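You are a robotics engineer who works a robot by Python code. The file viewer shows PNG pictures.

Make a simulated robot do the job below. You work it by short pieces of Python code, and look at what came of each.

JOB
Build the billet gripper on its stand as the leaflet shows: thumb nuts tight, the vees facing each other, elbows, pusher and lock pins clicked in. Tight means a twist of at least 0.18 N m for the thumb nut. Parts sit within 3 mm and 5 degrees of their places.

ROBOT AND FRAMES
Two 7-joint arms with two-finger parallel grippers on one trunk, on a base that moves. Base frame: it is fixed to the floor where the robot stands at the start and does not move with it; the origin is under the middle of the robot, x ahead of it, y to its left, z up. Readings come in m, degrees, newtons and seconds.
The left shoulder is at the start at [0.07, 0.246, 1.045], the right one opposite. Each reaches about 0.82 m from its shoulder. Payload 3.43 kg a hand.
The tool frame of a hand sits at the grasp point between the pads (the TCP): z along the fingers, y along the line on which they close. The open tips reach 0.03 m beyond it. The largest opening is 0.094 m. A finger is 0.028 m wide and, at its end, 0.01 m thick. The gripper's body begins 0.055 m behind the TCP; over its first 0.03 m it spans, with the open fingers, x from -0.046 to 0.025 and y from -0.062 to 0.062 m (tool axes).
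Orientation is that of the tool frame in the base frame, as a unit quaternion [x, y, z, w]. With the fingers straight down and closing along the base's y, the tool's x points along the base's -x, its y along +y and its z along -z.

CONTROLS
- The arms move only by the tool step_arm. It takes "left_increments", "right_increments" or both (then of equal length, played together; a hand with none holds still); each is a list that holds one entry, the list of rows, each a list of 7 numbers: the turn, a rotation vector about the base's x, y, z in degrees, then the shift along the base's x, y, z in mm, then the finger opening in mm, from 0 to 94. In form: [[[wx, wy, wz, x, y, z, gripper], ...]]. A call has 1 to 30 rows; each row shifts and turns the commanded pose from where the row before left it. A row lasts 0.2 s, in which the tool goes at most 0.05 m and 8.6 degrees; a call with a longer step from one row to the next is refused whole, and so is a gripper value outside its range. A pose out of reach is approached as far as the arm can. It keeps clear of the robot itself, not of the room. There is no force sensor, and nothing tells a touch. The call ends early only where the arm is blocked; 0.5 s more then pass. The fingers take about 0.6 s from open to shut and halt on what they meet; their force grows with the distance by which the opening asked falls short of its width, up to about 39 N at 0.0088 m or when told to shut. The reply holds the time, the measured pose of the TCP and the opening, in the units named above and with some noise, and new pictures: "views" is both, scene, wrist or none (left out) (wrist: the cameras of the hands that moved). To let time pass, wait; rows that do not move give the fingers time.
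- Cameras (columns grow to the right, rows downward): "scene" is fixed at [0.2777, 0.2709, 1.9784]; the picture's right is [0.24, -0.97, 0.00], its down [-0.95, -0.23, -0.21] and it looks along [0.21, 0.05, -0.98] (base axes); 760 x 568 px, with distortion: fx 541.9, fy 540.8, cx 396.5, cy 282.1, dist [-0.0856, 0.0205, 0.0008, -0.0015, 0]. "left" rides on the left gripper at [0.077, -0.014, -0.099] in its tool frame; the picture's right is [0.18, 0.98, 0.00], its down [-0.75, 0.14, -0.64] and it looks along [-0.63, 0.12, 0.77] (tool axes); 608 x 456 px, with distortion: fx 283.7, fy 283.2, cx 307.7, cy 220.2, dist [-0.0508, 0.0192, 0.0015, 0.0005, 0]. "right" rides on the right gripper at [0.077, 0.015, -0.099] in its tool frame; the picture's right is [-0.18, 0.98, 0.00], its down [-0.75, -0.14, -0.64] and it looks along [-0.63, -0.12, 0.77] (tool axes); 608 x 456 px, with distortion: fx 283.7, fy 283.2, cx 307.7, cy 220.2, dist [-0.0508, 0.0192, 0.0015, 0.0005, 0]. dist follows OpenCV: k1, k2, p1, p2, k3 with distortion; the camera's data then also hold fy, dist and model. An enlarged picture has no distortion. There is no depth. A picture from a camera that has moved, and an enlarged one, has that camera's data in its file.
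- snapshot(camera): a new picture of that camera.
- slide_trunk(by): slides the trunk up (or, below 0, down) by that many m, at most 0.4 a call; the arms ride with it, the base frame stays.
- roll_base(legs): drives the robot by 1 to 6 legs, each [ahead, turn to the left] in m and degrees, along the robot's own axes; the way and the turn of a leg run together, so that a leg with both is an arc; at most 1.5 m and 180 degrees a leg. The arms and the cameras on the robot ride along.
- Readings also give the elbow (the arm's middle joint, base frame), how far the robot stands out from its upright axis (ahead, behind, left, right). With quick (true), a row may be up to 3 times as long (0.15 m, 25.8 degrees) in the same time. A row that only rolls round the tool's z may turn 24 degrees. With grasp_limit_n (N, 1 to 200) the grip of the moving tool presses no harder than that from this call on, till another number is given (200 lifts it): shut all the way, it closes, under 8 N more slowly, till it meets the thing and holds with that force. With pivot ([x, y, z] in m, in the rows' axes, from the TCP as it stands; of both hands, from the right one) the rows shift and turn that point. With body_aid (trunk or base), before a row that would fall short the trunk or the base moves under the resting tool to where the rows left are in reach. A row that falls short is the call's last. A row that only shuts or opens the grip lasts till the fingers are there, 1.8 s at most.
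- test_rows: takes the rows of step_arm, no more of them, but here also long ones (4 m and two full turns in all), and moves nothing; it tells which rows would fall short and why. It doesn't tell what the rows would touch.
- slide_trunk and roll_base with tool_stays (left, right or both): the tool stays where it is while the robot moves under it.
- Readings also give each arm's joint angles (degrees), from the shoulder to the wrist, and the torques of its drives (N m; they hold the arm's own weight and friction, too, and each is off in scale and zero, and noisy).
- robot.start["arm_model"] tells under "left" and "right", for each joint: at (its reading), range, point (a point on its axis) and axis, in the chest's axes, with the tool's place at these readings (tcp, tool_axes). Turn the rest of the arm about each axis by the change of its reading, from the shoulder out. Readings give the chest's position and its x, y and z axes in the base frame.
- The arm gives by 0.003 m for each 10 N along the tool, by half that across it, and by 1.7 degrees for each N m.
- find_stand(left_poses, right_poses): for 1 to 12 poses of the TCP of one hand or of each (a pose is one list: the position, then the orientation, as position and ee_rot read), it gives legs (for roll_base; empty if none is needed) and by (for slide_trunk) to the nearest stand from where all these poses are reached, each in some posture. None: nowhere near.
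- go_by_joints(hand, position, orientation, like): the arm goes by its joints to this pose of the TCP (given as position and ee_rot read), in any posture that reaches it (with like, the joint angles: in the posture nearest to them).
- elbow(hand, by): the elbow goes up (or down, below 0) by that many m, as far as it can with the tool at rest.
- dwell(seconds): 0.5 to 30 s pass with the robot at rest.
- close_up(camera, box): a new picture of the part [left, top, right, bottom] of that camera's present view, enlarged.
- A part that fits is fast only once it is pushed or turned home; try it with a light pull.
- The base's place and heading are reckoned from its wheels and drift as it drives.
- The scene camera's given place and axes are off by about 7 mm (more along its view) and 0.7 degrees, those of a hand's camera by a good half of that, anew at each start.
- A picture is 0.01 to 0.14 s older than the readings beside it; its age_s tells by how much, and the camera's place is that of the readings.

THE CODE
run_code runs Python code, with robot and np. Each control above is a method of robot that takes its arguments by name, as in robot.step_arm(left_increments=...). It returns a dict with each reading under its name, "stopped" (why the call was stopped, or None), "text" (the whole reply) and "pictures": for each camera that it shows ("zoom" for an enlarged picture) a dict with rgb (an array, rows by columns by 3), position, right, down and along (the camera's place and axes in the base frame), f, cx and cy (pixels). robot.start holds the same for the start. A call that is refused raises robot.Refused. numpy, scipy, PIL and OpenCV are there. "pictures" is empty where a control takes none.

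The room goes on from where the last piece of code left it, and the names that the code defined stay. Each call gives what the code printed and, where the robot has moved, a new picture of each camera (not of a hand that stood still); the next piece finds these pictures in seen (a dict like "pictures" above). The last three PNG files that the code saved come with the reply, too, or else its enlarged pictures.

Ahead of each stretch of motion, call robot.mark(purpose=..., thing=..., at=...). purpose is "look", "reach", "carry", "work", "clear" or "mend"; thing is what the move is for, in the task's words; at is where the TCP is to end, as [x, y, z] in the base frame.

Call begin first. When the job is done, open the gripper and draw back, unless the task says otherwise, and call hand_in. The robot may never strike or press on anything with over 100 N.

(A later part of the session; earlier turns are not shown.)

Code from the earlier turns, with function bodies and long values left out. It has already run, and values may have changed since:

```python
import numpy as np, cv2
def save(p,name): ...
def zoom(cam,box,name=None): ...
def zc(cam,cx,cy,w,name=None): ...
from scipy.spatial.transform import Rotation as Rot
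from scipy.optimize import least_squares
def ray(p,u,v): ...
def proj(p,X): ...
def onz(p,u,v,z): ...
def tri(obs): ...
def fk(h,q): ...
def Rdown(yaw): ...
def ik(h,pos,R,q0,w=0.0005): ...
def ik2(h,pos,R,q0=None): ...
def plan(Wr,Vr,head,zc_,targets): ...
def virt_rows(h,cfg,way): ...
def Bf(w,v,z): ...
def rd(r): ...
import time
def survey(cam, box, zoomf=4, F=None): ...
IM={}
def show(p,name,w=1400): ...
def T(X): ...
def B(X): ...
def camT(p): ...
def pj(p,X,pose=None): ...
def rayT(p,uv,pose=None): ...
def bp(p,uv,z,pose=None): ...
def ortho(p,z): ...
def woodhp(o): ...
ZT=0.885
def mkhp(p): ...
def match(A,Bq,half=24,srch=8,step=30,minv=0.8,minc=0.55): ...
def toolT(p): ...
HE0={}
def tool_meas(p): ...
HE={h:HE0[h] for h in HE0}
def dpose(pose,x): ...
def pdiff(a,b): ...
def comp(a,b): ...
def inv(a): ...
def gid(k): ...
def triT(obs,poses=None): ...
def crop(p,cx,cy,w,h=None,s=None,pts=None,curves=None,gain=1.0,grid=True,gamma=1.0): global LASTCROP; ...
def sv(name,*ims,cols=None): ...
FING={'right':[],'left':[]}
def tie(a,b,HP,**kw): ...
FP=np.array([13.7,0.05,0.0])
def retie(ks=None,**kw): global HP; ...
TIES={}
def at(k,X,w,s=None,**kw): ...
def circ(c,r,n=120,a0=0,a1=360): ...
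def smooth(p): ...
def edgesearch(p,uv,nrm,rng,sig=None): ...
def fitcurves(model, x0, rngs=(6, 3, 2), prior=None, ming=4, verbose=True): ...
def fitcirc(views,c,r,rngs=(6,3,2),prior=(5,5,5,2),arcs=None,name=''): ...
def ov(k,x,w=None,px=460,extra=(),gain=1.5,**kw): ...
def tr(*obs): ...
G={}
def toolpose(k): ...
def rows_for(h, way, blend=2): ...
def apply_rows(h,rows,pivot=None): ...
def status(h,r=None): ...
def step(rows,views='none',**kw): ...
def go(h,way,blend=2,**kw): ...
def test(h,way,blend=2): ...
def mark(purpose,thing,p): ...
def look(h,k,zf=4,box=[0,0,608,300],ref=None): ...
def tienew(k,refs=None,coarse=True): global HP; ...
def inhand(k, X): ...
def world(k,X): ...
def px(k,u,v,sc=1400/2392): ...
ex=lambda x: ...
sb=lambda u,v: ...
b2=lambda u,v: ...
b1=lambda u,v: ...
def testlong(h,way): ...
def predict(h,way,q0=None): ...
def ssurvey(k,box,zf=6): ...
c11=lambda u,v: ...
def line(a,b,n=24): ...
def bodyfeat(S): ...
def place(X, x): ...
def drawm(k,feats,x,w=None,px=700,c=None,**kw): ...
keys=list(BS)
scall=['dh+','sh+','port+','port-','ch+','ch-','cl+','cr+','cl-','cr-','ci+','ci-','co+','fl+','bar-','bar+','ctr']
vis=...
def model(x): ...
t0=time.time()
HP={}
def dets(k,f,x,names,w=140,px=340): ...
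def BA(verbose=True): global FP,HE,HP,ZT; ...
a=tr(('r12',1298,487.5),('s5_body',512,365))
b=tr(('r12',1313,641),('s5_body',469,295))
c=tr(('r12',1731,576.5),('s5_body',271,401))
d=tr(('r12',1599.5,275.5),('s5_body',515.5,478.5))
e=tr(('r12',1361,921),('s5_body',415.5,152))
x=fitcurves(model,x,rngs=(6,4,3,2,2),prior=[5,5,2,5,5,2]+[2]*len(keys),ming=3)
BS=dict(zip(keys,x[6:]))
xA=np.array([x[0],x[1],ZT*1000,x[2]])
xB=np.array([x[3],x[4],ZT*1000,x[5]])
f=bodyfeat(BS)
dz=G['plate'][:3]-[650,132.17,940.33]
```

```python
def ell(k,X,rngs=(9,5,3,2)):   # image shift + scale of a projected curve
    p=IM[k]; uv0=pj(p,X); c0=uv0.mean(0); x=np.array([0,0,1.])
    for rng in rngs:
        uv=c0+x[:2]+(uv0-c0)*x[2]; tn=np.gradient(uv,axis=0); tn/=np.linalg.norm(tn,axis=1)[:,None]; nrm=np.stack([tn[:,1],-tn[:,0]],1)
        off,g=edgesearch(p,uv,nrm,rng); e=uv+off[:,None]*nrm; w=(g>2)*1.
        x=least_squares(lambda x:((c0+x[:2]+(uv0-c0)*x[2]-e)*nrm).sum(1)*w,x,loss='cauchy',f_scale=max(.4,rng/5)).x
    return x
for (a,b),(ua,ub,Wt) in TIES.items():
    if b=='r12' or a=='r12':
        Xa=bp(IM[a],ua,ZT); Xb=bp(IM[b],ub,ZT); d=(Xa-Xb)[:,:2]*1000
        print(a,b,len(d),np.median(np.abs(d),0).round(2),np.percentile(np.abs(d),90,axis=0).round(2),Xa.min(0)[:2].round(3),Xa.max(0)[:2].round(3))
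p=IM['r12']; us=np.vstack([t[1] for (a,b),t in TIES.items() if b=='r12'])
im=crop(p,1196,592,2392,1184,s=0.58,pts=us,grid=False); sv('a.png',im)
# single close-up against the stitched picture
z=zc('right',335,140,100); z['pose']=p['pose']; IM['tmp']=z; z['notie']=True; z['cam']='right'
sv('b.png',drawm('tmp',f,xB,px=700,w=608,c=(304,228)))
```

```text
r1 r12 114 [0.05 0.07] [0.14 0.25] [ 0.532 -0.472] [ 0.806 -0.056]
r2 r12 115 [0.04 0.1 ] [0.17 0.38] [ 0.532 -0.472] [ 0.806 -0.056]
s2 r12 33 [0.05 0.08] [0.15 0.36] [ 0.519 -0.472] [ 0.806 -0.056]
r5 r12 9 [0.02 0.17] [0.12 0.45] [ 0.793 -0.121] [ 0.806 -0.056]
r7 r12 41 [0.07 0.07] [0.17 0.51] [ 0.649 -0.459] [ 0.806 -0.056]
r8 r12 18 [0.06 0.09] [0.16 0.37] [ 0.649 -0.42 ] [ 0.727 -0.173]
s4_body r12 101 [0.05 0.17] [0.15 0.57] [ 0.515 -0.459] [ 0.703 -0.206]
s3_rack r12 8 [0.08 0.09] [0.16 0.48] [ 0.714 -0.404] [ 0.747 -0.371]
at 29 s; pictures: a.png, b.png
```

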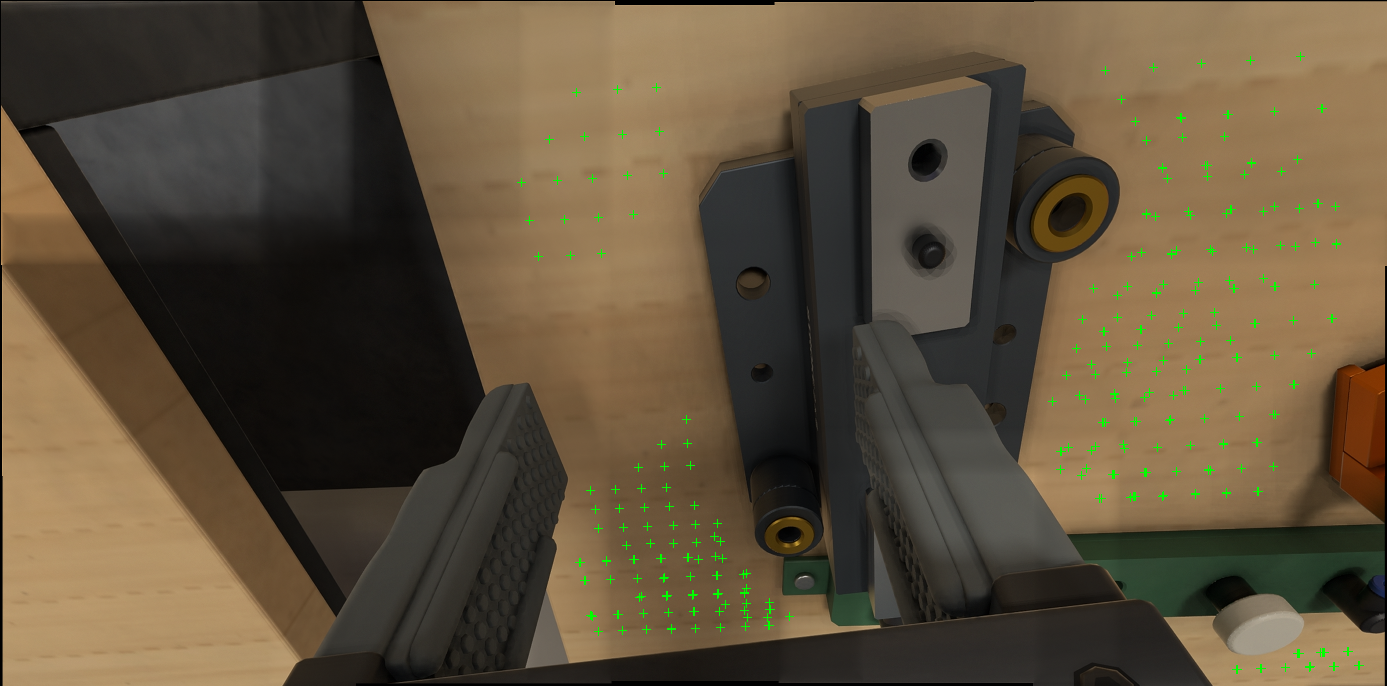

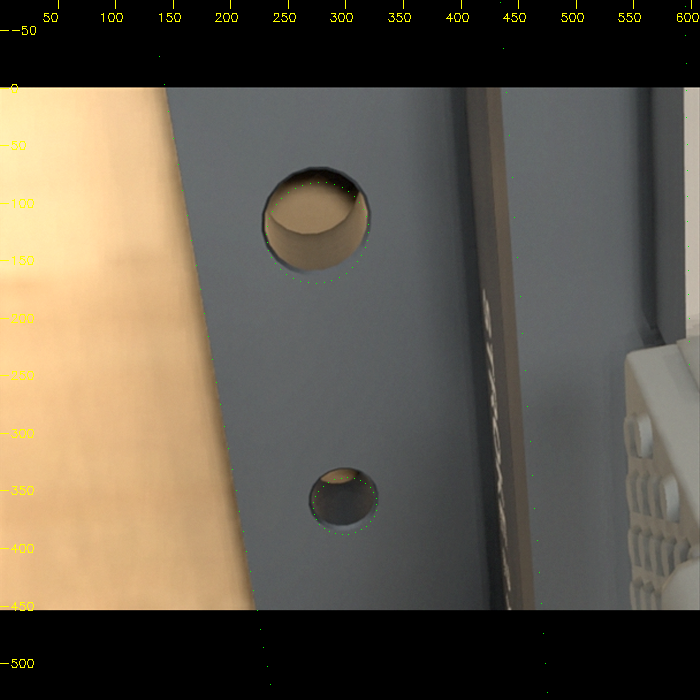

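```python
def unplace(X,x):
    R=Rot.from_rotvec([0,0,np.radians(x[3])]).as_matrix(); return (np.asarray(X)-np.asarray(x[:3]))@R
res=[]
for nm,c,r_,views,xx,arcs in [('dh-',[-33,-40.5,9],5.4,['r12','s5_body'],xB,None),('sh-',[-0.3,-41.7,9],3.7,['r12','s5_body'],xB,None),('sh+',[-0.3,41.7,9],3.7,['r12','s5_body'],xB,None),
   ('ch-',[-70.6,0,57.4],4.2,['r12','s5_body'],xB,None),('port-',[-48,39.4,43],8.75,['r12','s5_body'],xB,None),('port+',[48,-39.4,42],8.75,['r12','s5_body'],xB,None),
   ('dh+',[32,40.9,11],5.3,['r1','r2','s3_body'],xA,None),('sh+',[0,41.9,11],3.6,['r1','r2','s3_body'],xA,None),('ch+',[70.6,0,57.4],4.2,['r1','r2','s3_body'],xA,None),('port+',[48,-39.4,43.4],8.75,['r2','s3_body'],xA,None),('ctr',[0,0,43.4],5,['r2','s3_body'],xA,None)]:
    o=fitcirc(views,place(np.array(c,float),xx),r_,rngs=(4,3,2),name=nm); print('        local',unplace(o[:3],xx).round(2),o[3].round(2)); res+= [ov(k,o,px=220) for k in views[:2]]
sv('a.png',*res,cols=6)
```

```text
dh-   fit [ 570.09 -388.36  886.94    5.42] n 101 med 0.22 inl 0.82
        local [-31.94 -40.89   7.47] 5.42
sh-   fit [ 602.5  -385.61  886.91    3.77] n 116 med 0.26 inl 0.72
        local [  0.56 -42.06   7.43] 3.77
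sh+   fit [ 592.33 -303.02  888.53    3.96] n 124 med 0.25 inl 0.81
        local [ 0.41 41.15  9.05] 3.96
ch-   fit [ 526.64 -352.62  937.4     4.19] n 93 med 0.14 inl 0.82
        local [-70.77  -0.17  57.93] 4.19
port-   fit [ 544.42 -310.5   922.79    8.75] n 124 med 0.42 inl 0.77
        local [-48.05  39.5   43.31] 8.75
port+   fit [ 650.05 -377.43  921.88    8.66] n 106 med 0.39 inl 0.61
        local [ 48.76 -39.67  42.41] 8.66
dh+   fit [ 596.88 -361.07  890.57    5.29] n 184 med 0.36 inl 0.7
        local [31.76 40.91 11.09] 5.29
sh+   fit [ 565.09 -363.86  890.78    3.58] n 184 med 0.27 inl 0.77
        local [-0.13 42.11 11.31] 3.58
ch+   fit [ 639.6  -395.82  939.4     4.08] n 182 med 0.09 inl 1.0
        local [69.81  1.1  59.93] 4.08
port+   fit [ 622.5  -437.23  925.04    8.82] n 124 med 0.37 inl 0.74
        local [ 47.68 -37.85  45.57] 8.82
ctr   fit [ 570.18 -404.45  925.57    5.07] n 124 med 0.12 inl 1.0
        local [-0.14  1.2  46.09] 5.07
at 29 s; pictures: a.png
```

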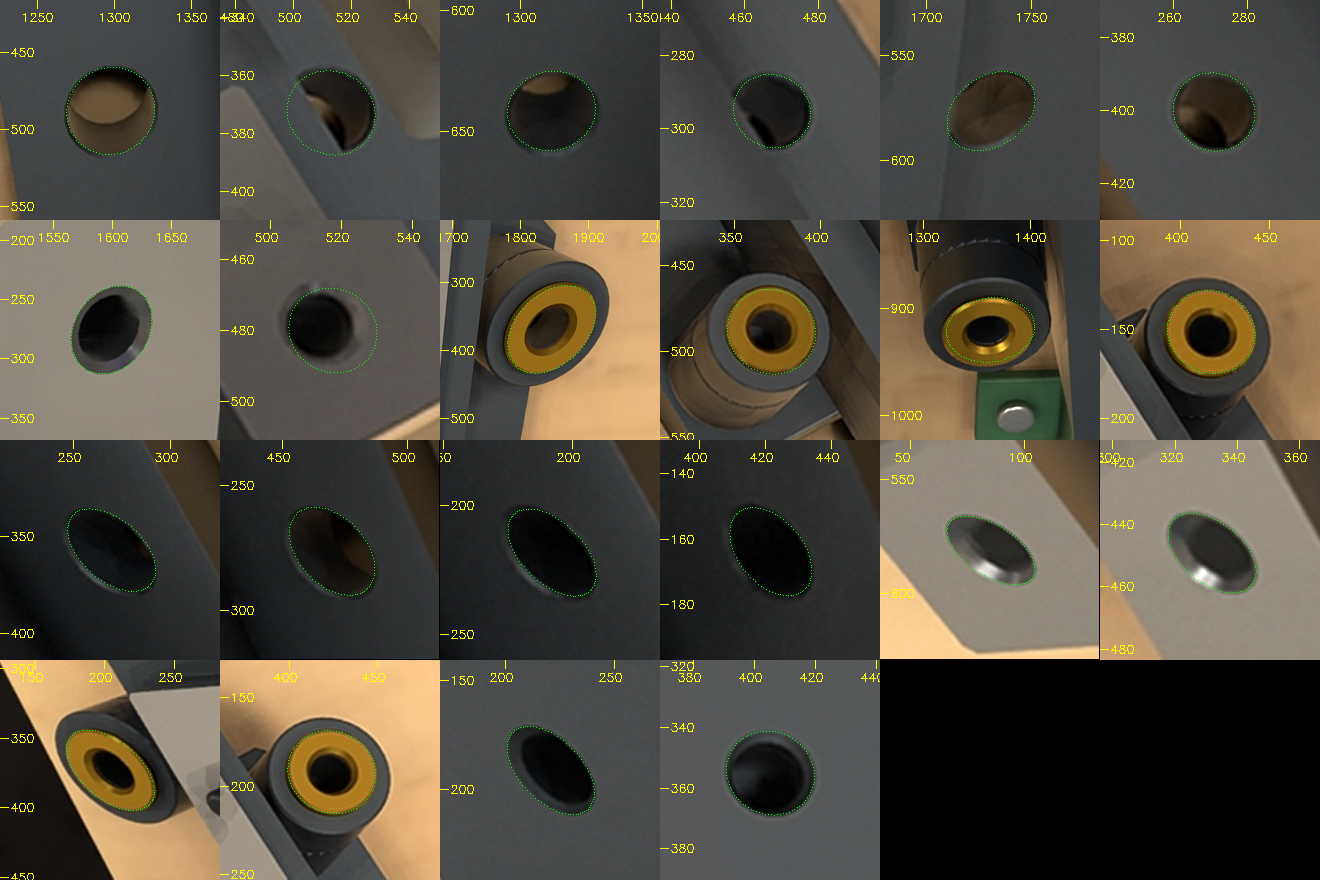

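```python
def rect(k,x,org,e1,e2,n1,n2,s=10):  # resample on a plane given in body coords (mm)
    a,b=np.meshgrid(np.arange(n1*s)/s,np.arange(n2*s)/s)
    X=np.array(org)+a[...,None]*np.array(e1)+b[...,None]*np.array(e2)
    uv=pj(IM[k],place(X,x)*1e-3).astype(np.float32)
    im=cv2.remap(IM[k]['rgb'],uv[...,0],uv[...,1],cv2.INTER_CUBIC)
    return (255*((im*1.8/255).clip(0,1))**0.75).astype(np.uint8)
A_=rect('s3_body',xA,[25,70,0],[1,0,0],[0,-1,0],70,60); B_=rect('s5_body',xB,[25,70,0],[1,0,0],[0,-1,0],70,60)
A2=rect('s3_body',xA,[-95,70,0],[1,0,0],[0,-1,0],70,60); B2=rect('s5_body',xB,[-95,70,0],[1,0,0],[0,-1,0],70,60)
sv('a.png',A_,B_,A2,B2,cols=2)
```

```text
at 29 s; pictures: a.png
```

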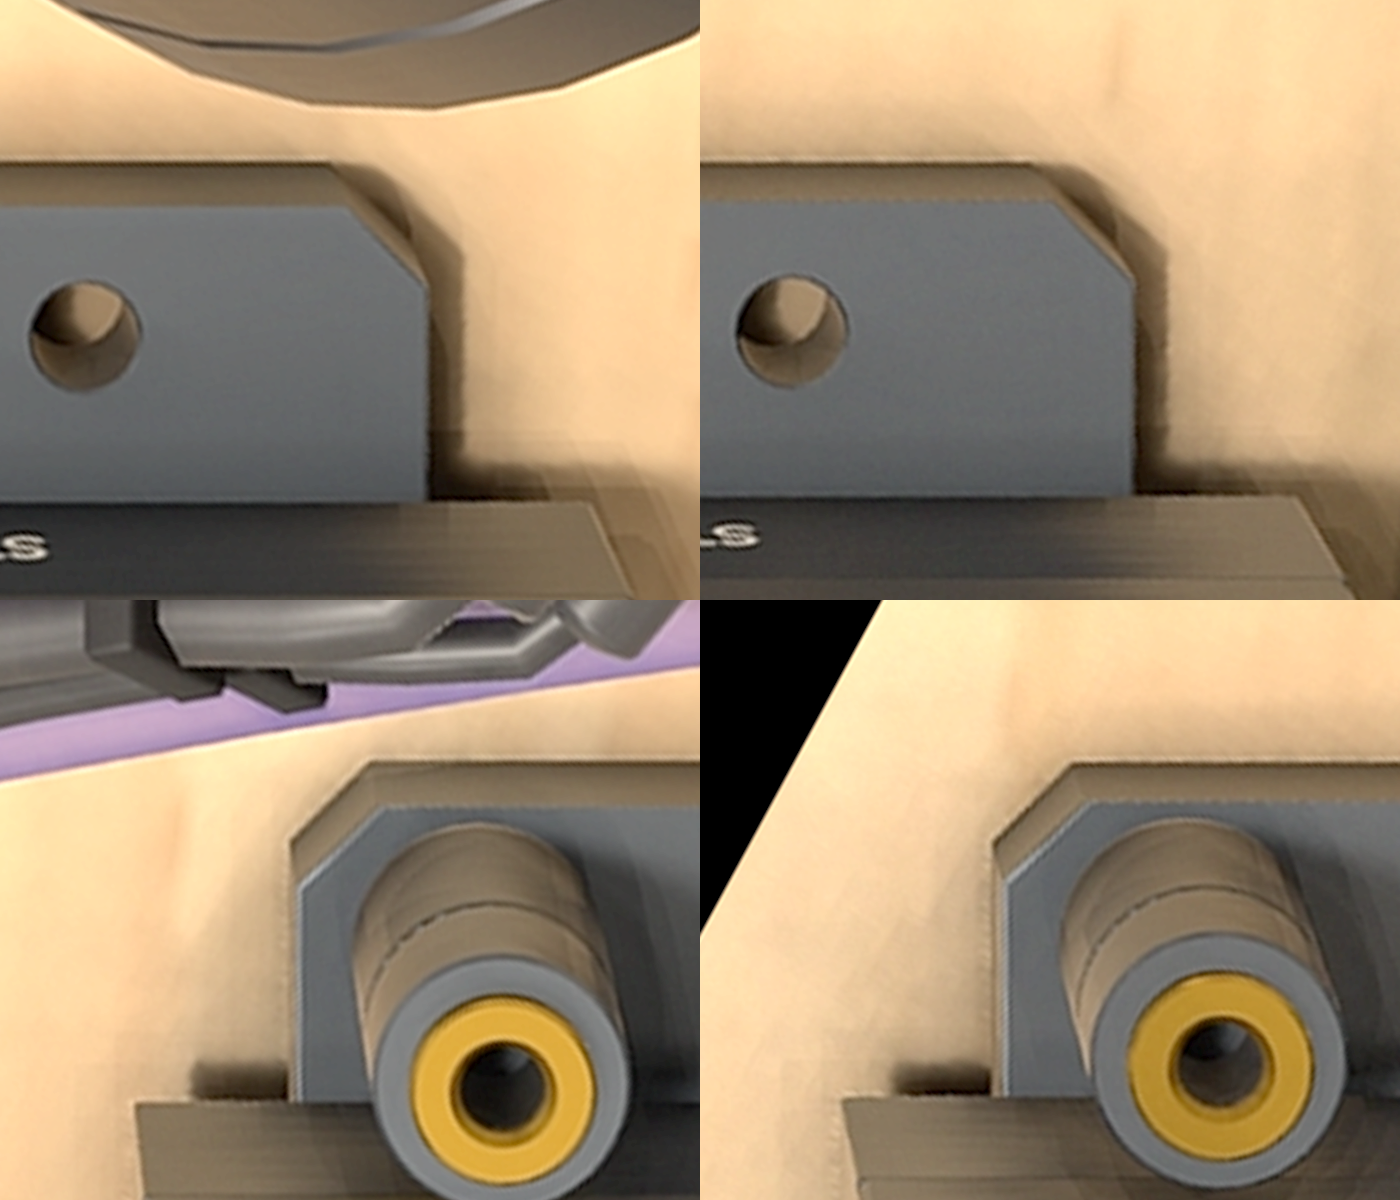

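```python
visA=[v for v in vis if v[1]=='A']
def modelA(x):
    S=dict(zip(keys,x[3:])); f=bodyfeat(S)
    return [(IM[k],None,place(f[n],[x[0],x[1],ZT*1000,x[2]])*1e-3) for k,w,ns in visA for n in ns]
BS.update(fl=11.5,top=46,ph=45.8,car=60,ctr=5.05,dhb=40,shb=41.3,cha=70,c1=82,chr=4.1)
xa=fitcurves(modelA,np.r_[570.2,-404.5,7.2,[BS[k] for k in keys]],rngs=(3,2,2),prior=[5,5,2]+[2]*len(keys),ming=3)
BS=dict(zip(keys,xa[3:])); print({k:round(float(v),2) for k,v in BS.items()}); f=bodyfeat(BS)
def fitpose(k,f,names,x0,prior,rngs=(9,6,4,3,2),ming=3):
    return fitcurves(lambda x:[(IM[k],None,place(f[n],x)*1e-3) for n in names],x0,rngs=rngs,prior=prior,ming=ming)
x1=fitpose('s5_body',f,scall,[596.9,-342.9,ZT*1000,6.9],[5,5,.01,2],rngs=(4,3,2))
x2=fitpose('r12',f,vis[0][2],[596.5,-344,ZT*1000-2,6.9,0,0],[5,5,5,2,2,2])
print(ZT)
sv('a.png',*dets('r12',f,x2,['dh-','sh-','sh+','ch-','port-','port+'],150,300),*dets('s5_body',f,x1,['dh+','sh+','ch+','ch-','port-','ctr'],70,300),cols=6)
```

```text
fit [ 570.16 -404.48    7.14   11.23   31.91   39.87    5.28   40.89    3.58   45.98    5.08   47.84   39.12   45.6     8.7    59.94   69.96    4.08   12.05
   29.91   81.91   24.06   82.     52.78] n 1062 med 0.1 inl 0.91
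{'fl': 11.23, 'dha': 31.91, 'dhb': 39.87, 'dhr': 5.28, 'shb': 40.89, 'shr': 3.58, 'top': 45.98, 'ctr': 5.08, 'pa': 47.84, 'pb': 39.12, 'ph': 45.6, 'pr': 8.7, 'car': 59.94, 'cha': 69.96, 'chr': 4.08, 'cw': 12.05, 'c0': 29.91, 'c1': 81.91, 'bw': 24.06, 'bl': 82.0, 'fw': 52.78}
   fit [ 596.85 -342.86  879.48    6.91] n 494 med 0.11 inl 0.86
   fit [ 595.64 -345.25  879.8     6.65   -0.07   -0.  ] n 363 med 0.38 inl 0.71
0.8794776741162657
at 29 s; pictures: a.png
```

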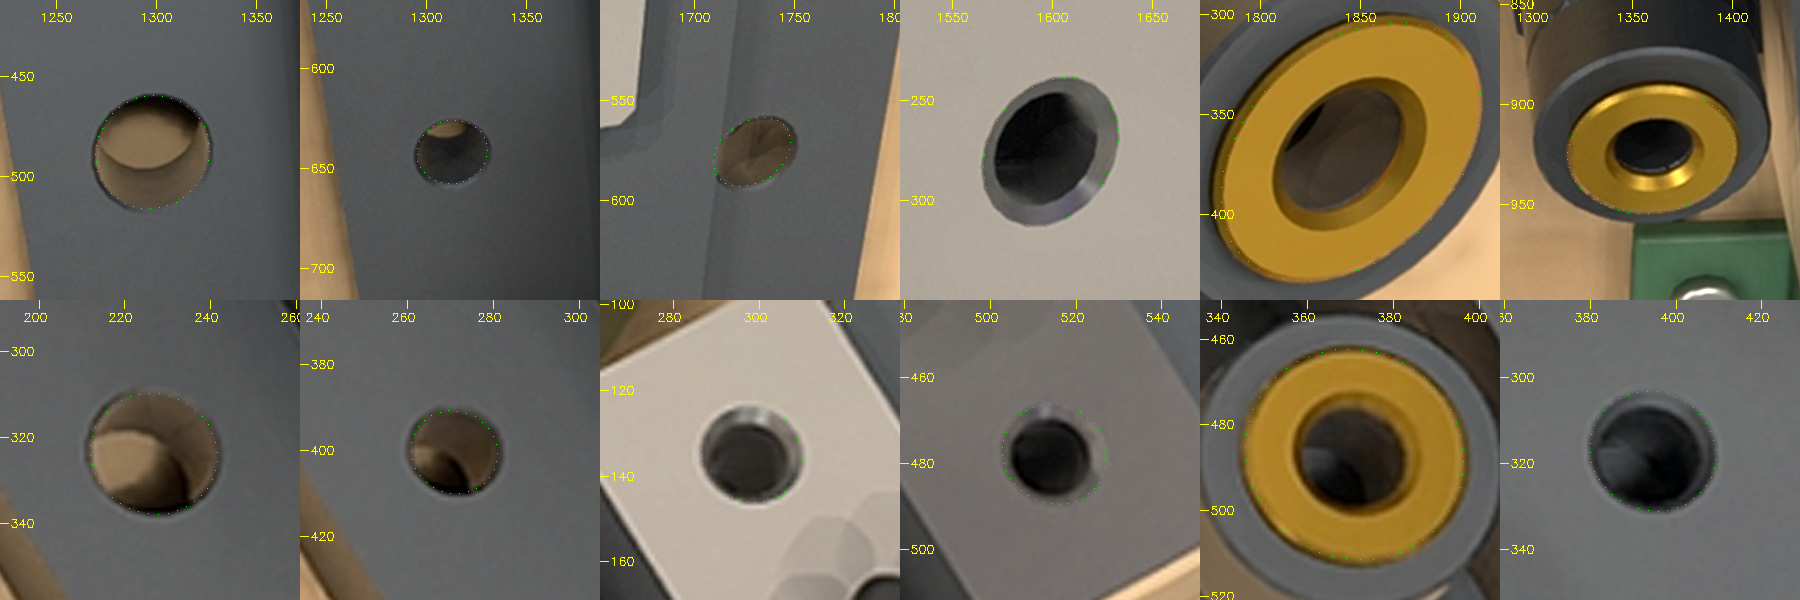

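```python
print(IM['r12']['age_s'],IM['s5_body']['age_s'],IM['r11']['age_s'],IM['s4_body']['age_s'])
r=rd(robot.dwell(seconds=1.0)); status('right')
look('right','r13'); tienew('r13'); ssurvey('s6_body',[470,170,595,275])
x1=fitpose('s6_body',f,scall,x1,[5,5,.01,2],rngs=(20,12,6,3,2))
x2=fitpose('r13',f,vis[0][2],[*x1,0,0],[5,5,5,2,2,2])
sv('a.png',drawm('r13',f,x2,px=700),drawm('s6_body',f,x1,px=700))
```

```text
0.056 0.03 0.056 0.03
right t 29.6 cmd [ 569.9 -405.   995. ] read-cmd [-0.8 -0.5  0.9] rot [-0.2   0.17 -0.03] gap 69.5 q [ 131.  117.   67.  130.  -36. -146.   81.] tq [3.8, -7.72, 7.87, -0.47, -0.09, -0.01, 0.17] chest 1.1454 
r13 ties [('r1', 116), ('r2', 116), ('s2', 34), ('r5', 9), ('r7', 42), ('r8', 18), ('s3_rack', 7), ('s4_body', 67), ('r12', 186)] sd [0.11 0.15 0.11 0.04 0.05 0.04] 
   tool [ 568.72 -405.2   996.88] tool-cmd [-1.18 -0.2   1.88] rot [-0.13  0.12 -0.06] vs readings [ 1.26 -0.68 -0.07 -0.42 -0.1   0.47]
   fit [ 596.91 -342.64  879.48    6.92] n 495 med 0.12 inl 0.86
   fit [ 596.77 -342.76  879.82    6.84   -0.06    0.  ] n 359 med 0.39 inl 0.74
at 30 s; pictures: scene, a.png
```

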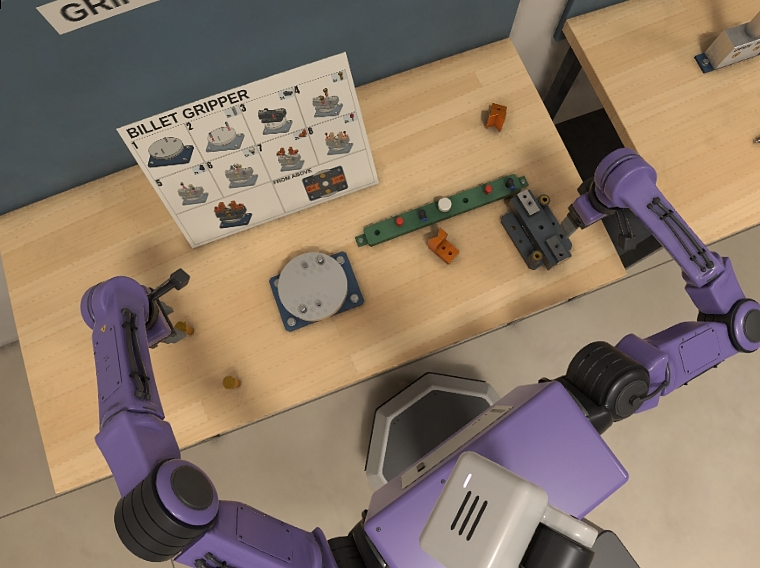

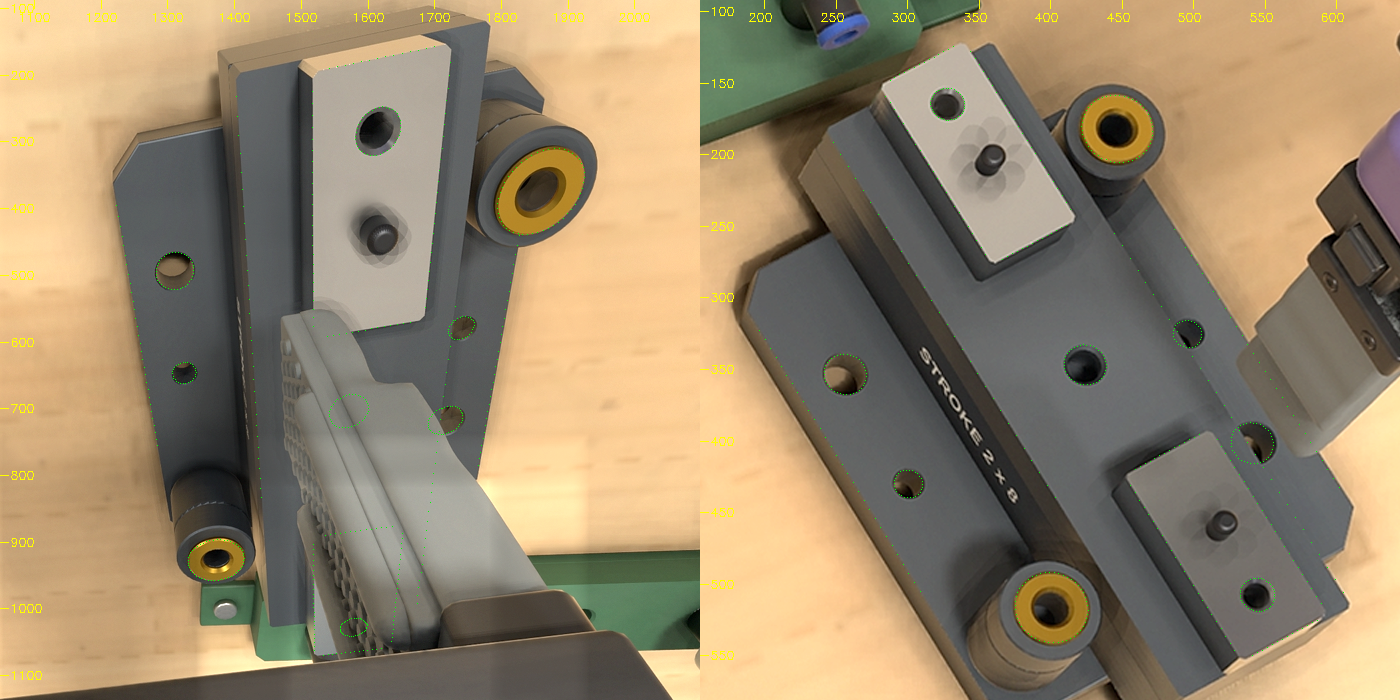

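```python
xB=np.array([596.85,-342.7,ZT*1000,6.9])
mark('reach','gripper body',[596.85,-342.7,933.5])
go('right',[dict(p=[597.6,-342.6,990],yaw=6.95,v=140),dict(p=[597.6,-342.6,932.5],v=80,g=62)])
look('right','r14'); tienew('r14')
nm=['dh-','port-','ch-','cl-','cr-','ci-','fl-','bar-']
x2=fitpose('r14',f,nm,[*xB,0,0],[5,5,5,2,2,2],rngs=(6,4,3,2))
print(inhand('r14',xB[:3]),inhand('r14',x2[:3]))
sv('a.png',drawm('r14',f,x2,px=900))
```

```text
right t 31.9 cmd [ 597.6 -342.6  932.5] read-cmd [ 0.5 -0.9 -1. ] rot [0.03 0.11 0.22] gap 61.6 q [ 134.  108.   47.  130.  -58. -121.   74.] tq [5.43, -6.89, 8.53, -0.19, -0.13, -0.05, 0.12] chest 1.1454 
r14 ties [('r1', 57), ('r2', 58), ('s2', 9), ('r7', 8), ('r8', 8), ('s4_body', 37), ('r12', 87), ('r13', 88)] sd [0.37 0.49 0.18 0.07 0.09 0.05] 
   tool [ 596.61 -343.16  932.37] tool-cmd [-0.99 -0.56 -0.13] rot [0.06 0.13 0.14] vs readings [ 0.37  0.91 -1.05 -0.21 -0.02  0.75]
   fit [ 596.59 -342.72  879.77    6.93   -0.37    0.17] n 196 med 0.4 inl 0.69
[-0.4112  0.3559 52.8951] [-0.1467  0.3725 52.602 ]
at 32 s; pictures: scene, right, a.png
```

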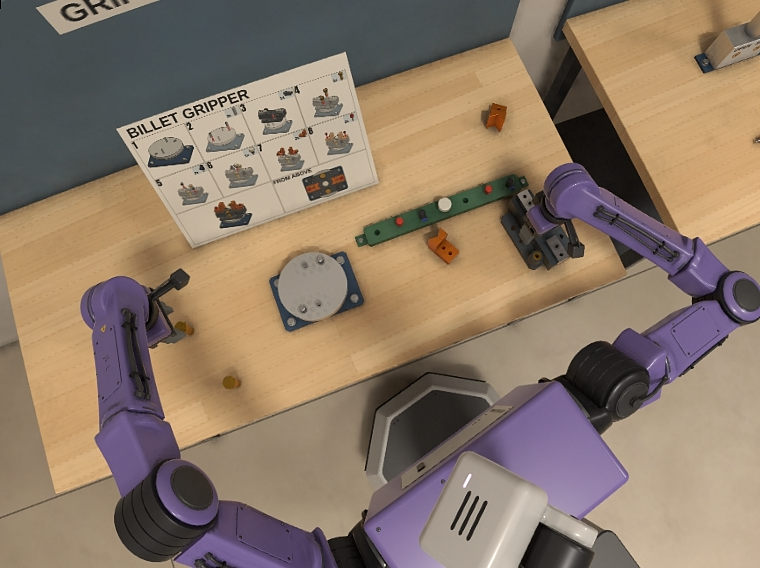

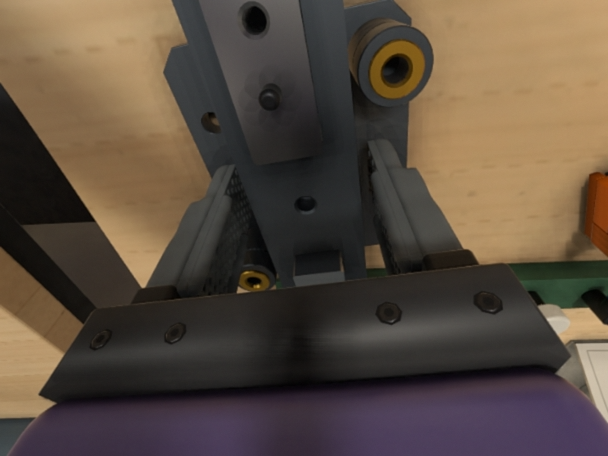

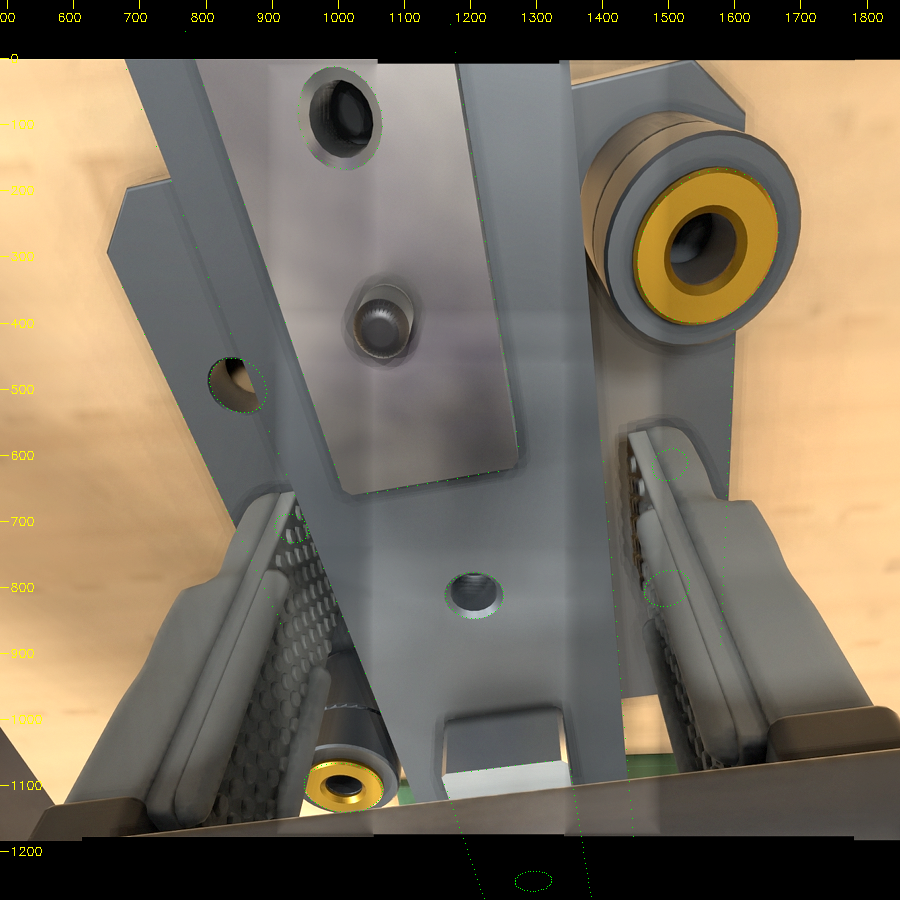

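```python
step({'right':[[0,0,0,0,0,0,0]]})
mark('carry','gripper body',[650.4,132.2,992.2])
go('right',[dict(d=[0,0,15],v=50),dict(d=[0,4,50],v=110)])
look('right','r15'); tienew('r15')
R,t=toolpose('r15')
x2=fitpose('r15',f,nm+['ctr','port+'],[*world('r15',[-0.2,0,52.7]),6.95,0,0],[5,5,5,2,2,2],rngs=(12,8,4,3,2))
print(inhand('r15',x2[:3]))
sv('a.png',drawm('r15',f,x2,px=900))
```

```text
right t 32.9 cmd [ 597.6 -342.6  932.5] read-cmd [ 0.5 -0.8 -1. ] rot [ 0.03  0.11 -0.03] gap 48.0 q [ 134.  108.   47.  130.  -58. -121.   74.] tq [5.66, -7.5, 8.32, -0.4, 0.11, -0.04, 0.11] chest 1.1454 
right t 35.1 cmd [ 597.6 -338.6  997.5] read-cmd [1.3 0.1 0.2] rot [-0.03 -0.11  0.08] gap 48.0 q [ 133.  104.   59.  130.  -42. -132.   84.] tq [9.52, -9.0, 12.68, -0.83, -0.03, -0.1, 0.19] chest 1.1451 
r15 ties [('r1', 81), ('r2', 89), ('l2', 15), ('s2', 40), ('r3', 8), ('r5', 18), ('r7', 21), ('r8', 15), ('r9', 9), ('s4_body', 29), ('r12', 76), ('r13', 77), ('r14', 71)] sd [0.25 0.31 0.1  0.06 0.08 0.05] 
   tool [ 598.36 -339.52  997.45] tool-cmd [ 0.76 -0.92 -0.05] rot [ 0.09 -0.06  0.09] vs readings [ 0.69  1.24 -0.08  0.34  0.12 -0.55]
   fit [ 598.56 -339.64  944.99    6.9    -0.32   -0.12] n 258 med 0.47 inl 0.59
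[-0.1176 -0.2117 52.4609]
at 35 s; pictures: scene, right, a.png
```

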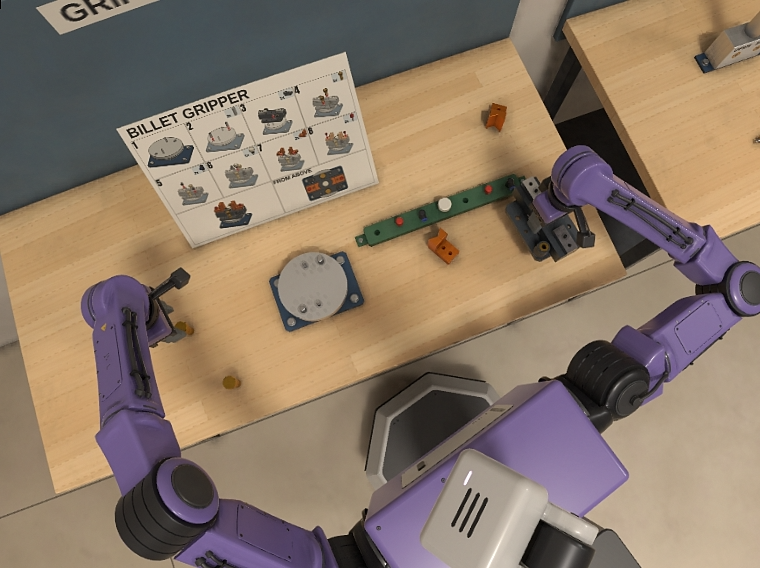

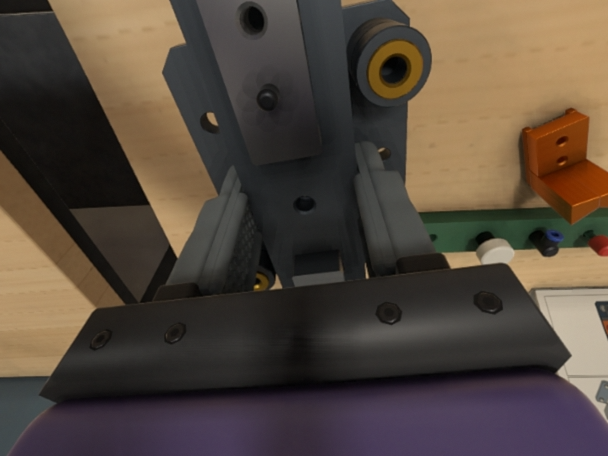

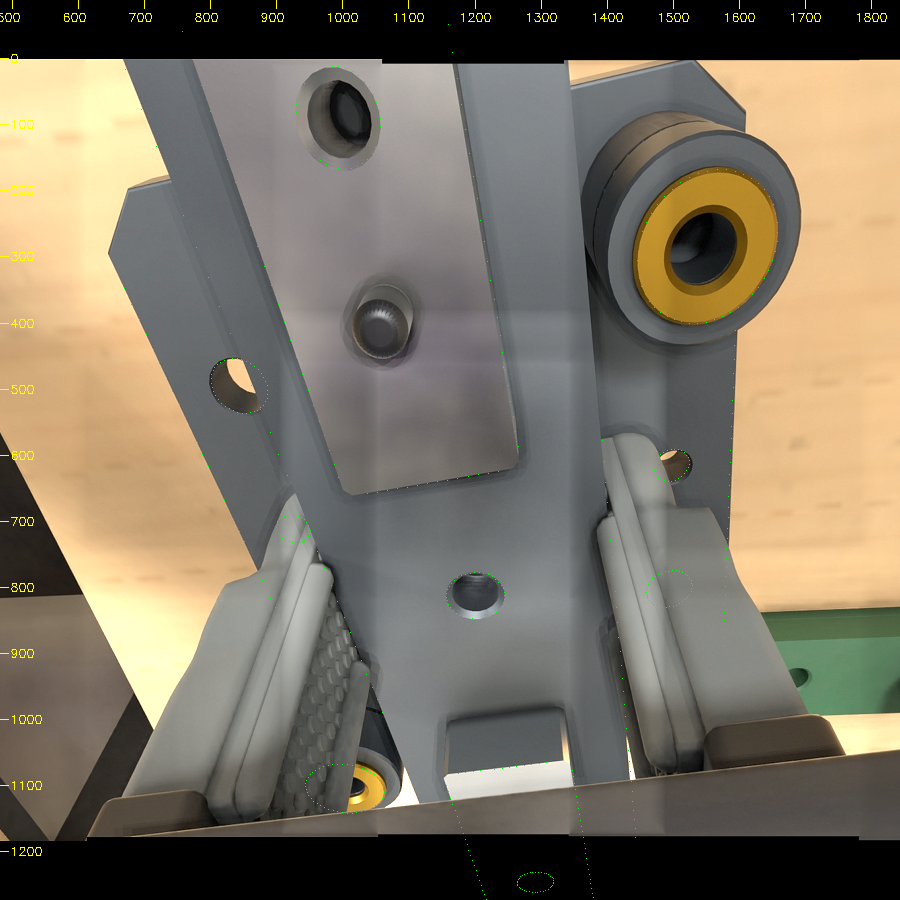

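```python
cS=np.array([650.45,132.2,939.45]); yS=89.32
def xpose(x):
    R=Rot.from_rotvec([0,0,np.radians(x[3])]).as_matrix()
    if len(x)>4: R=Rot.from_rotvec(np.radians([x[4],x[5],0])).as_matrix()@R
    return R,np.array(x[:3])*1e-3
def posex(P):
    R,t=P; z=R[:,2]; rv=np.cross([0,0,1],z); R0=Rot.from_rotvec(-rv).as_matrix()@R
    return np.r_[t*1000,np.degrees(np.arctan2(R0[1,0],R0[0,0])),np.degrees(rv[:2])]
BinH=comp(inv(toolpose('r15')),xpose(x2))
way=[dict(p=[625,-200,1040],yaw=32,v=170),dict(p=[650,110,1042],yaw=86,v=190),dict(p=[650.4,132.1,1034],yaw=89.4,v=90),dict(p=[650.4,132.1,1019],v=45)]
test('right',way); go('right',way)
look('right','r16'); tienew('r16')
nmH=['dh-','port-','ch-','cl-','cr-','ci-','fl+','bar-','ctr','sh+']
x3=fitpose('r16',f,nmH,posex(comp(toolpose('r16'),BinH)),[5,5,5,2,2,2],rngs=(6,4,3,2)); print(x3[:3]-cS,x3[3]-yS)
sv('a.png',drawm('r16',f,x3,px=1000,w=2000,c=(1200,600)))
```

```text
18 every row is in reach
right t 40.0 cmd [ 650.4  132.1 1019. ] read-cmd [ 0.4 -1.1 -1.1] rot [0.05 0.15 0.09] gap 48.0 q [ 108.    7.   78.   76.  -38. -102.   22.] tq [24.46, 3.08, 13.6, -4.99, 0.01, -0.02, 0.11] chest 1.146 
r16 ties [('r1', 18), ('l1', 41), ('r2', 49), ('l2', 49), ('s2', 168), ('r3', 44), ('r4', 31), ('r5', 20), ('r6', 6), ('l3', 7)] sd [0.27 0.28 0.12 0.09 0.07 0.04] 
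   tool [ 651.36  131.95 1018.09] tool-cmd [ 0.96 -0.15 -0.91] rot [0.1  0.15 0.04] vs readings [ 0.78 -0.77 -1.63  0.83  0.45  0.18]
   fit [651.03 132.38 965.46  89.36   0.34   0.27] n 259 med 0.4 inl 0.66
[ 0.5845  0.1782 26.009 ] 0.04105707872221842
at 40 s; pictures: scene, right, a.png
```

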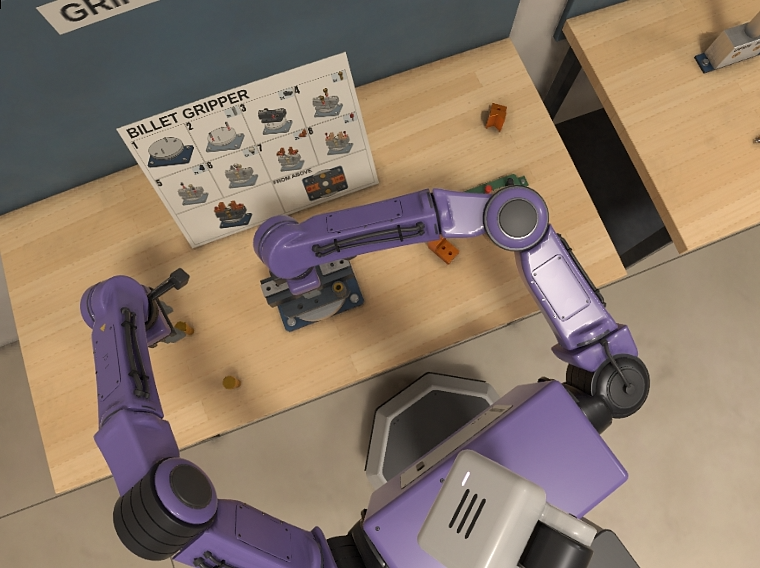

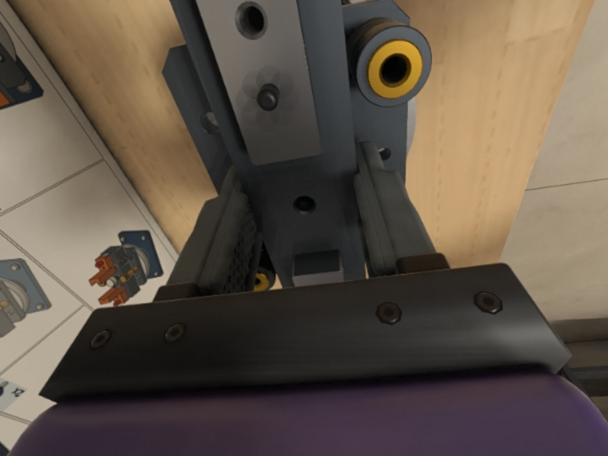

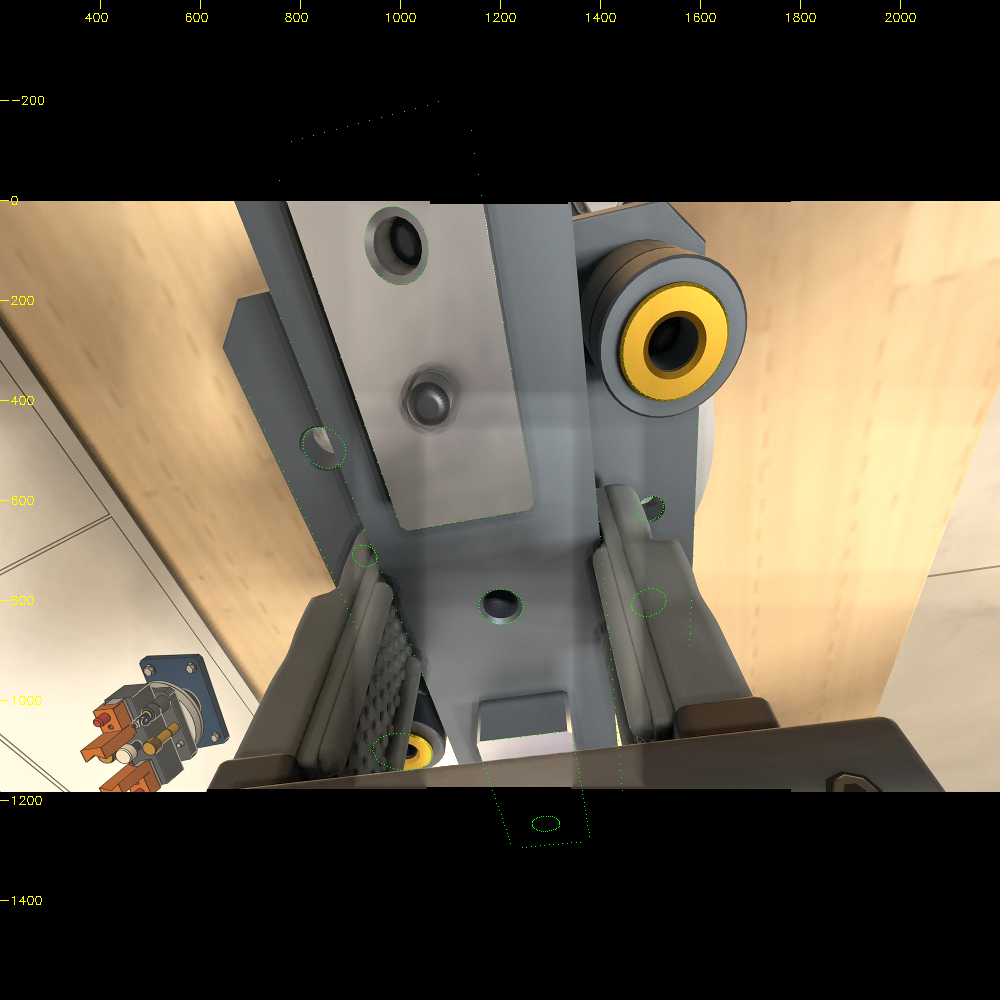

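```python
ssurvey('s7',[255,240,380,335])
x4=fitpose('s7',f,['port-','fl+','dh+','sh+','ch+','co+'],x3,[5,5,.01,1,.01,.01],rngs=(3,2)); print(x4[:3]-cS)
sv('a.png',drawm('s7',f,x3,px=800))
if np.linalg.norm(x4[:2]-x3[:2])<0.6:
    go('right',[dict(d=[-0.55,-0.1,-3],v=15),dict(d=[0,0,-7.5],v=15)],blend=1)
    look('right','r17'); tienew('r17')
    x3=fitpose('r17',f,nmH,posex(comp(toolpose('r17'),BinH)),[5,5,5,2,2,2],rngs=(6,4,3,2)); print(x3[:3]-cS,x3[3]-yS,inhand('r17',x3[:3]))
    sv('b.png',drawm('r17',f,x3,px=900,w=1100,c=(1200,500)))
```

```text
fit [650.97 132.49 965.46  89.34   0.34   0.27] n 209 med 0.24 inl 0.68
[ 0.5234  0.2862 26.0091]
right t 41.3 cmd [ 649.8  132.  1008.5] read-cmd [-0.4 -2.1  0.8] rot [0.05 0.15 0.09] gap 48.0 q [ 107.    8.   77.   77.  -40. -101.   22.] tq [23.84, 2.36, 13.2, -4.94, -0.13, -0.01, 0.14] chest 1.146 
r17 ties [('r1', 18), ('l1', 43), ('r2', 51), ('l2', 53), ('s2', 172), ('r3', 48), ('r4', 37), ('r5', 22), ('l3', 6), ('r16', 163)] sd [0.21 0.21 0.1  0.07 0.05 0.03] 
   tool [ 650.24  131.1  1008.39] tool-cmd [ 0.39 -0.9  -0.11] rot [0.12 0.15 0.14] vs readings [ 0.37  0.25 -0.31  1.48  0.09 -0.65]
   fit [649.9  131.4  955.71  89.44   0.23   0.28] n 257 med 0.36 inl 0.68
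[-0.5507 -0.7975 16.2586] 0.11657781930270517 [-0.1919  0.21   52.6788]
at 41 s; pictures: scene, right, a.png, b.png
```

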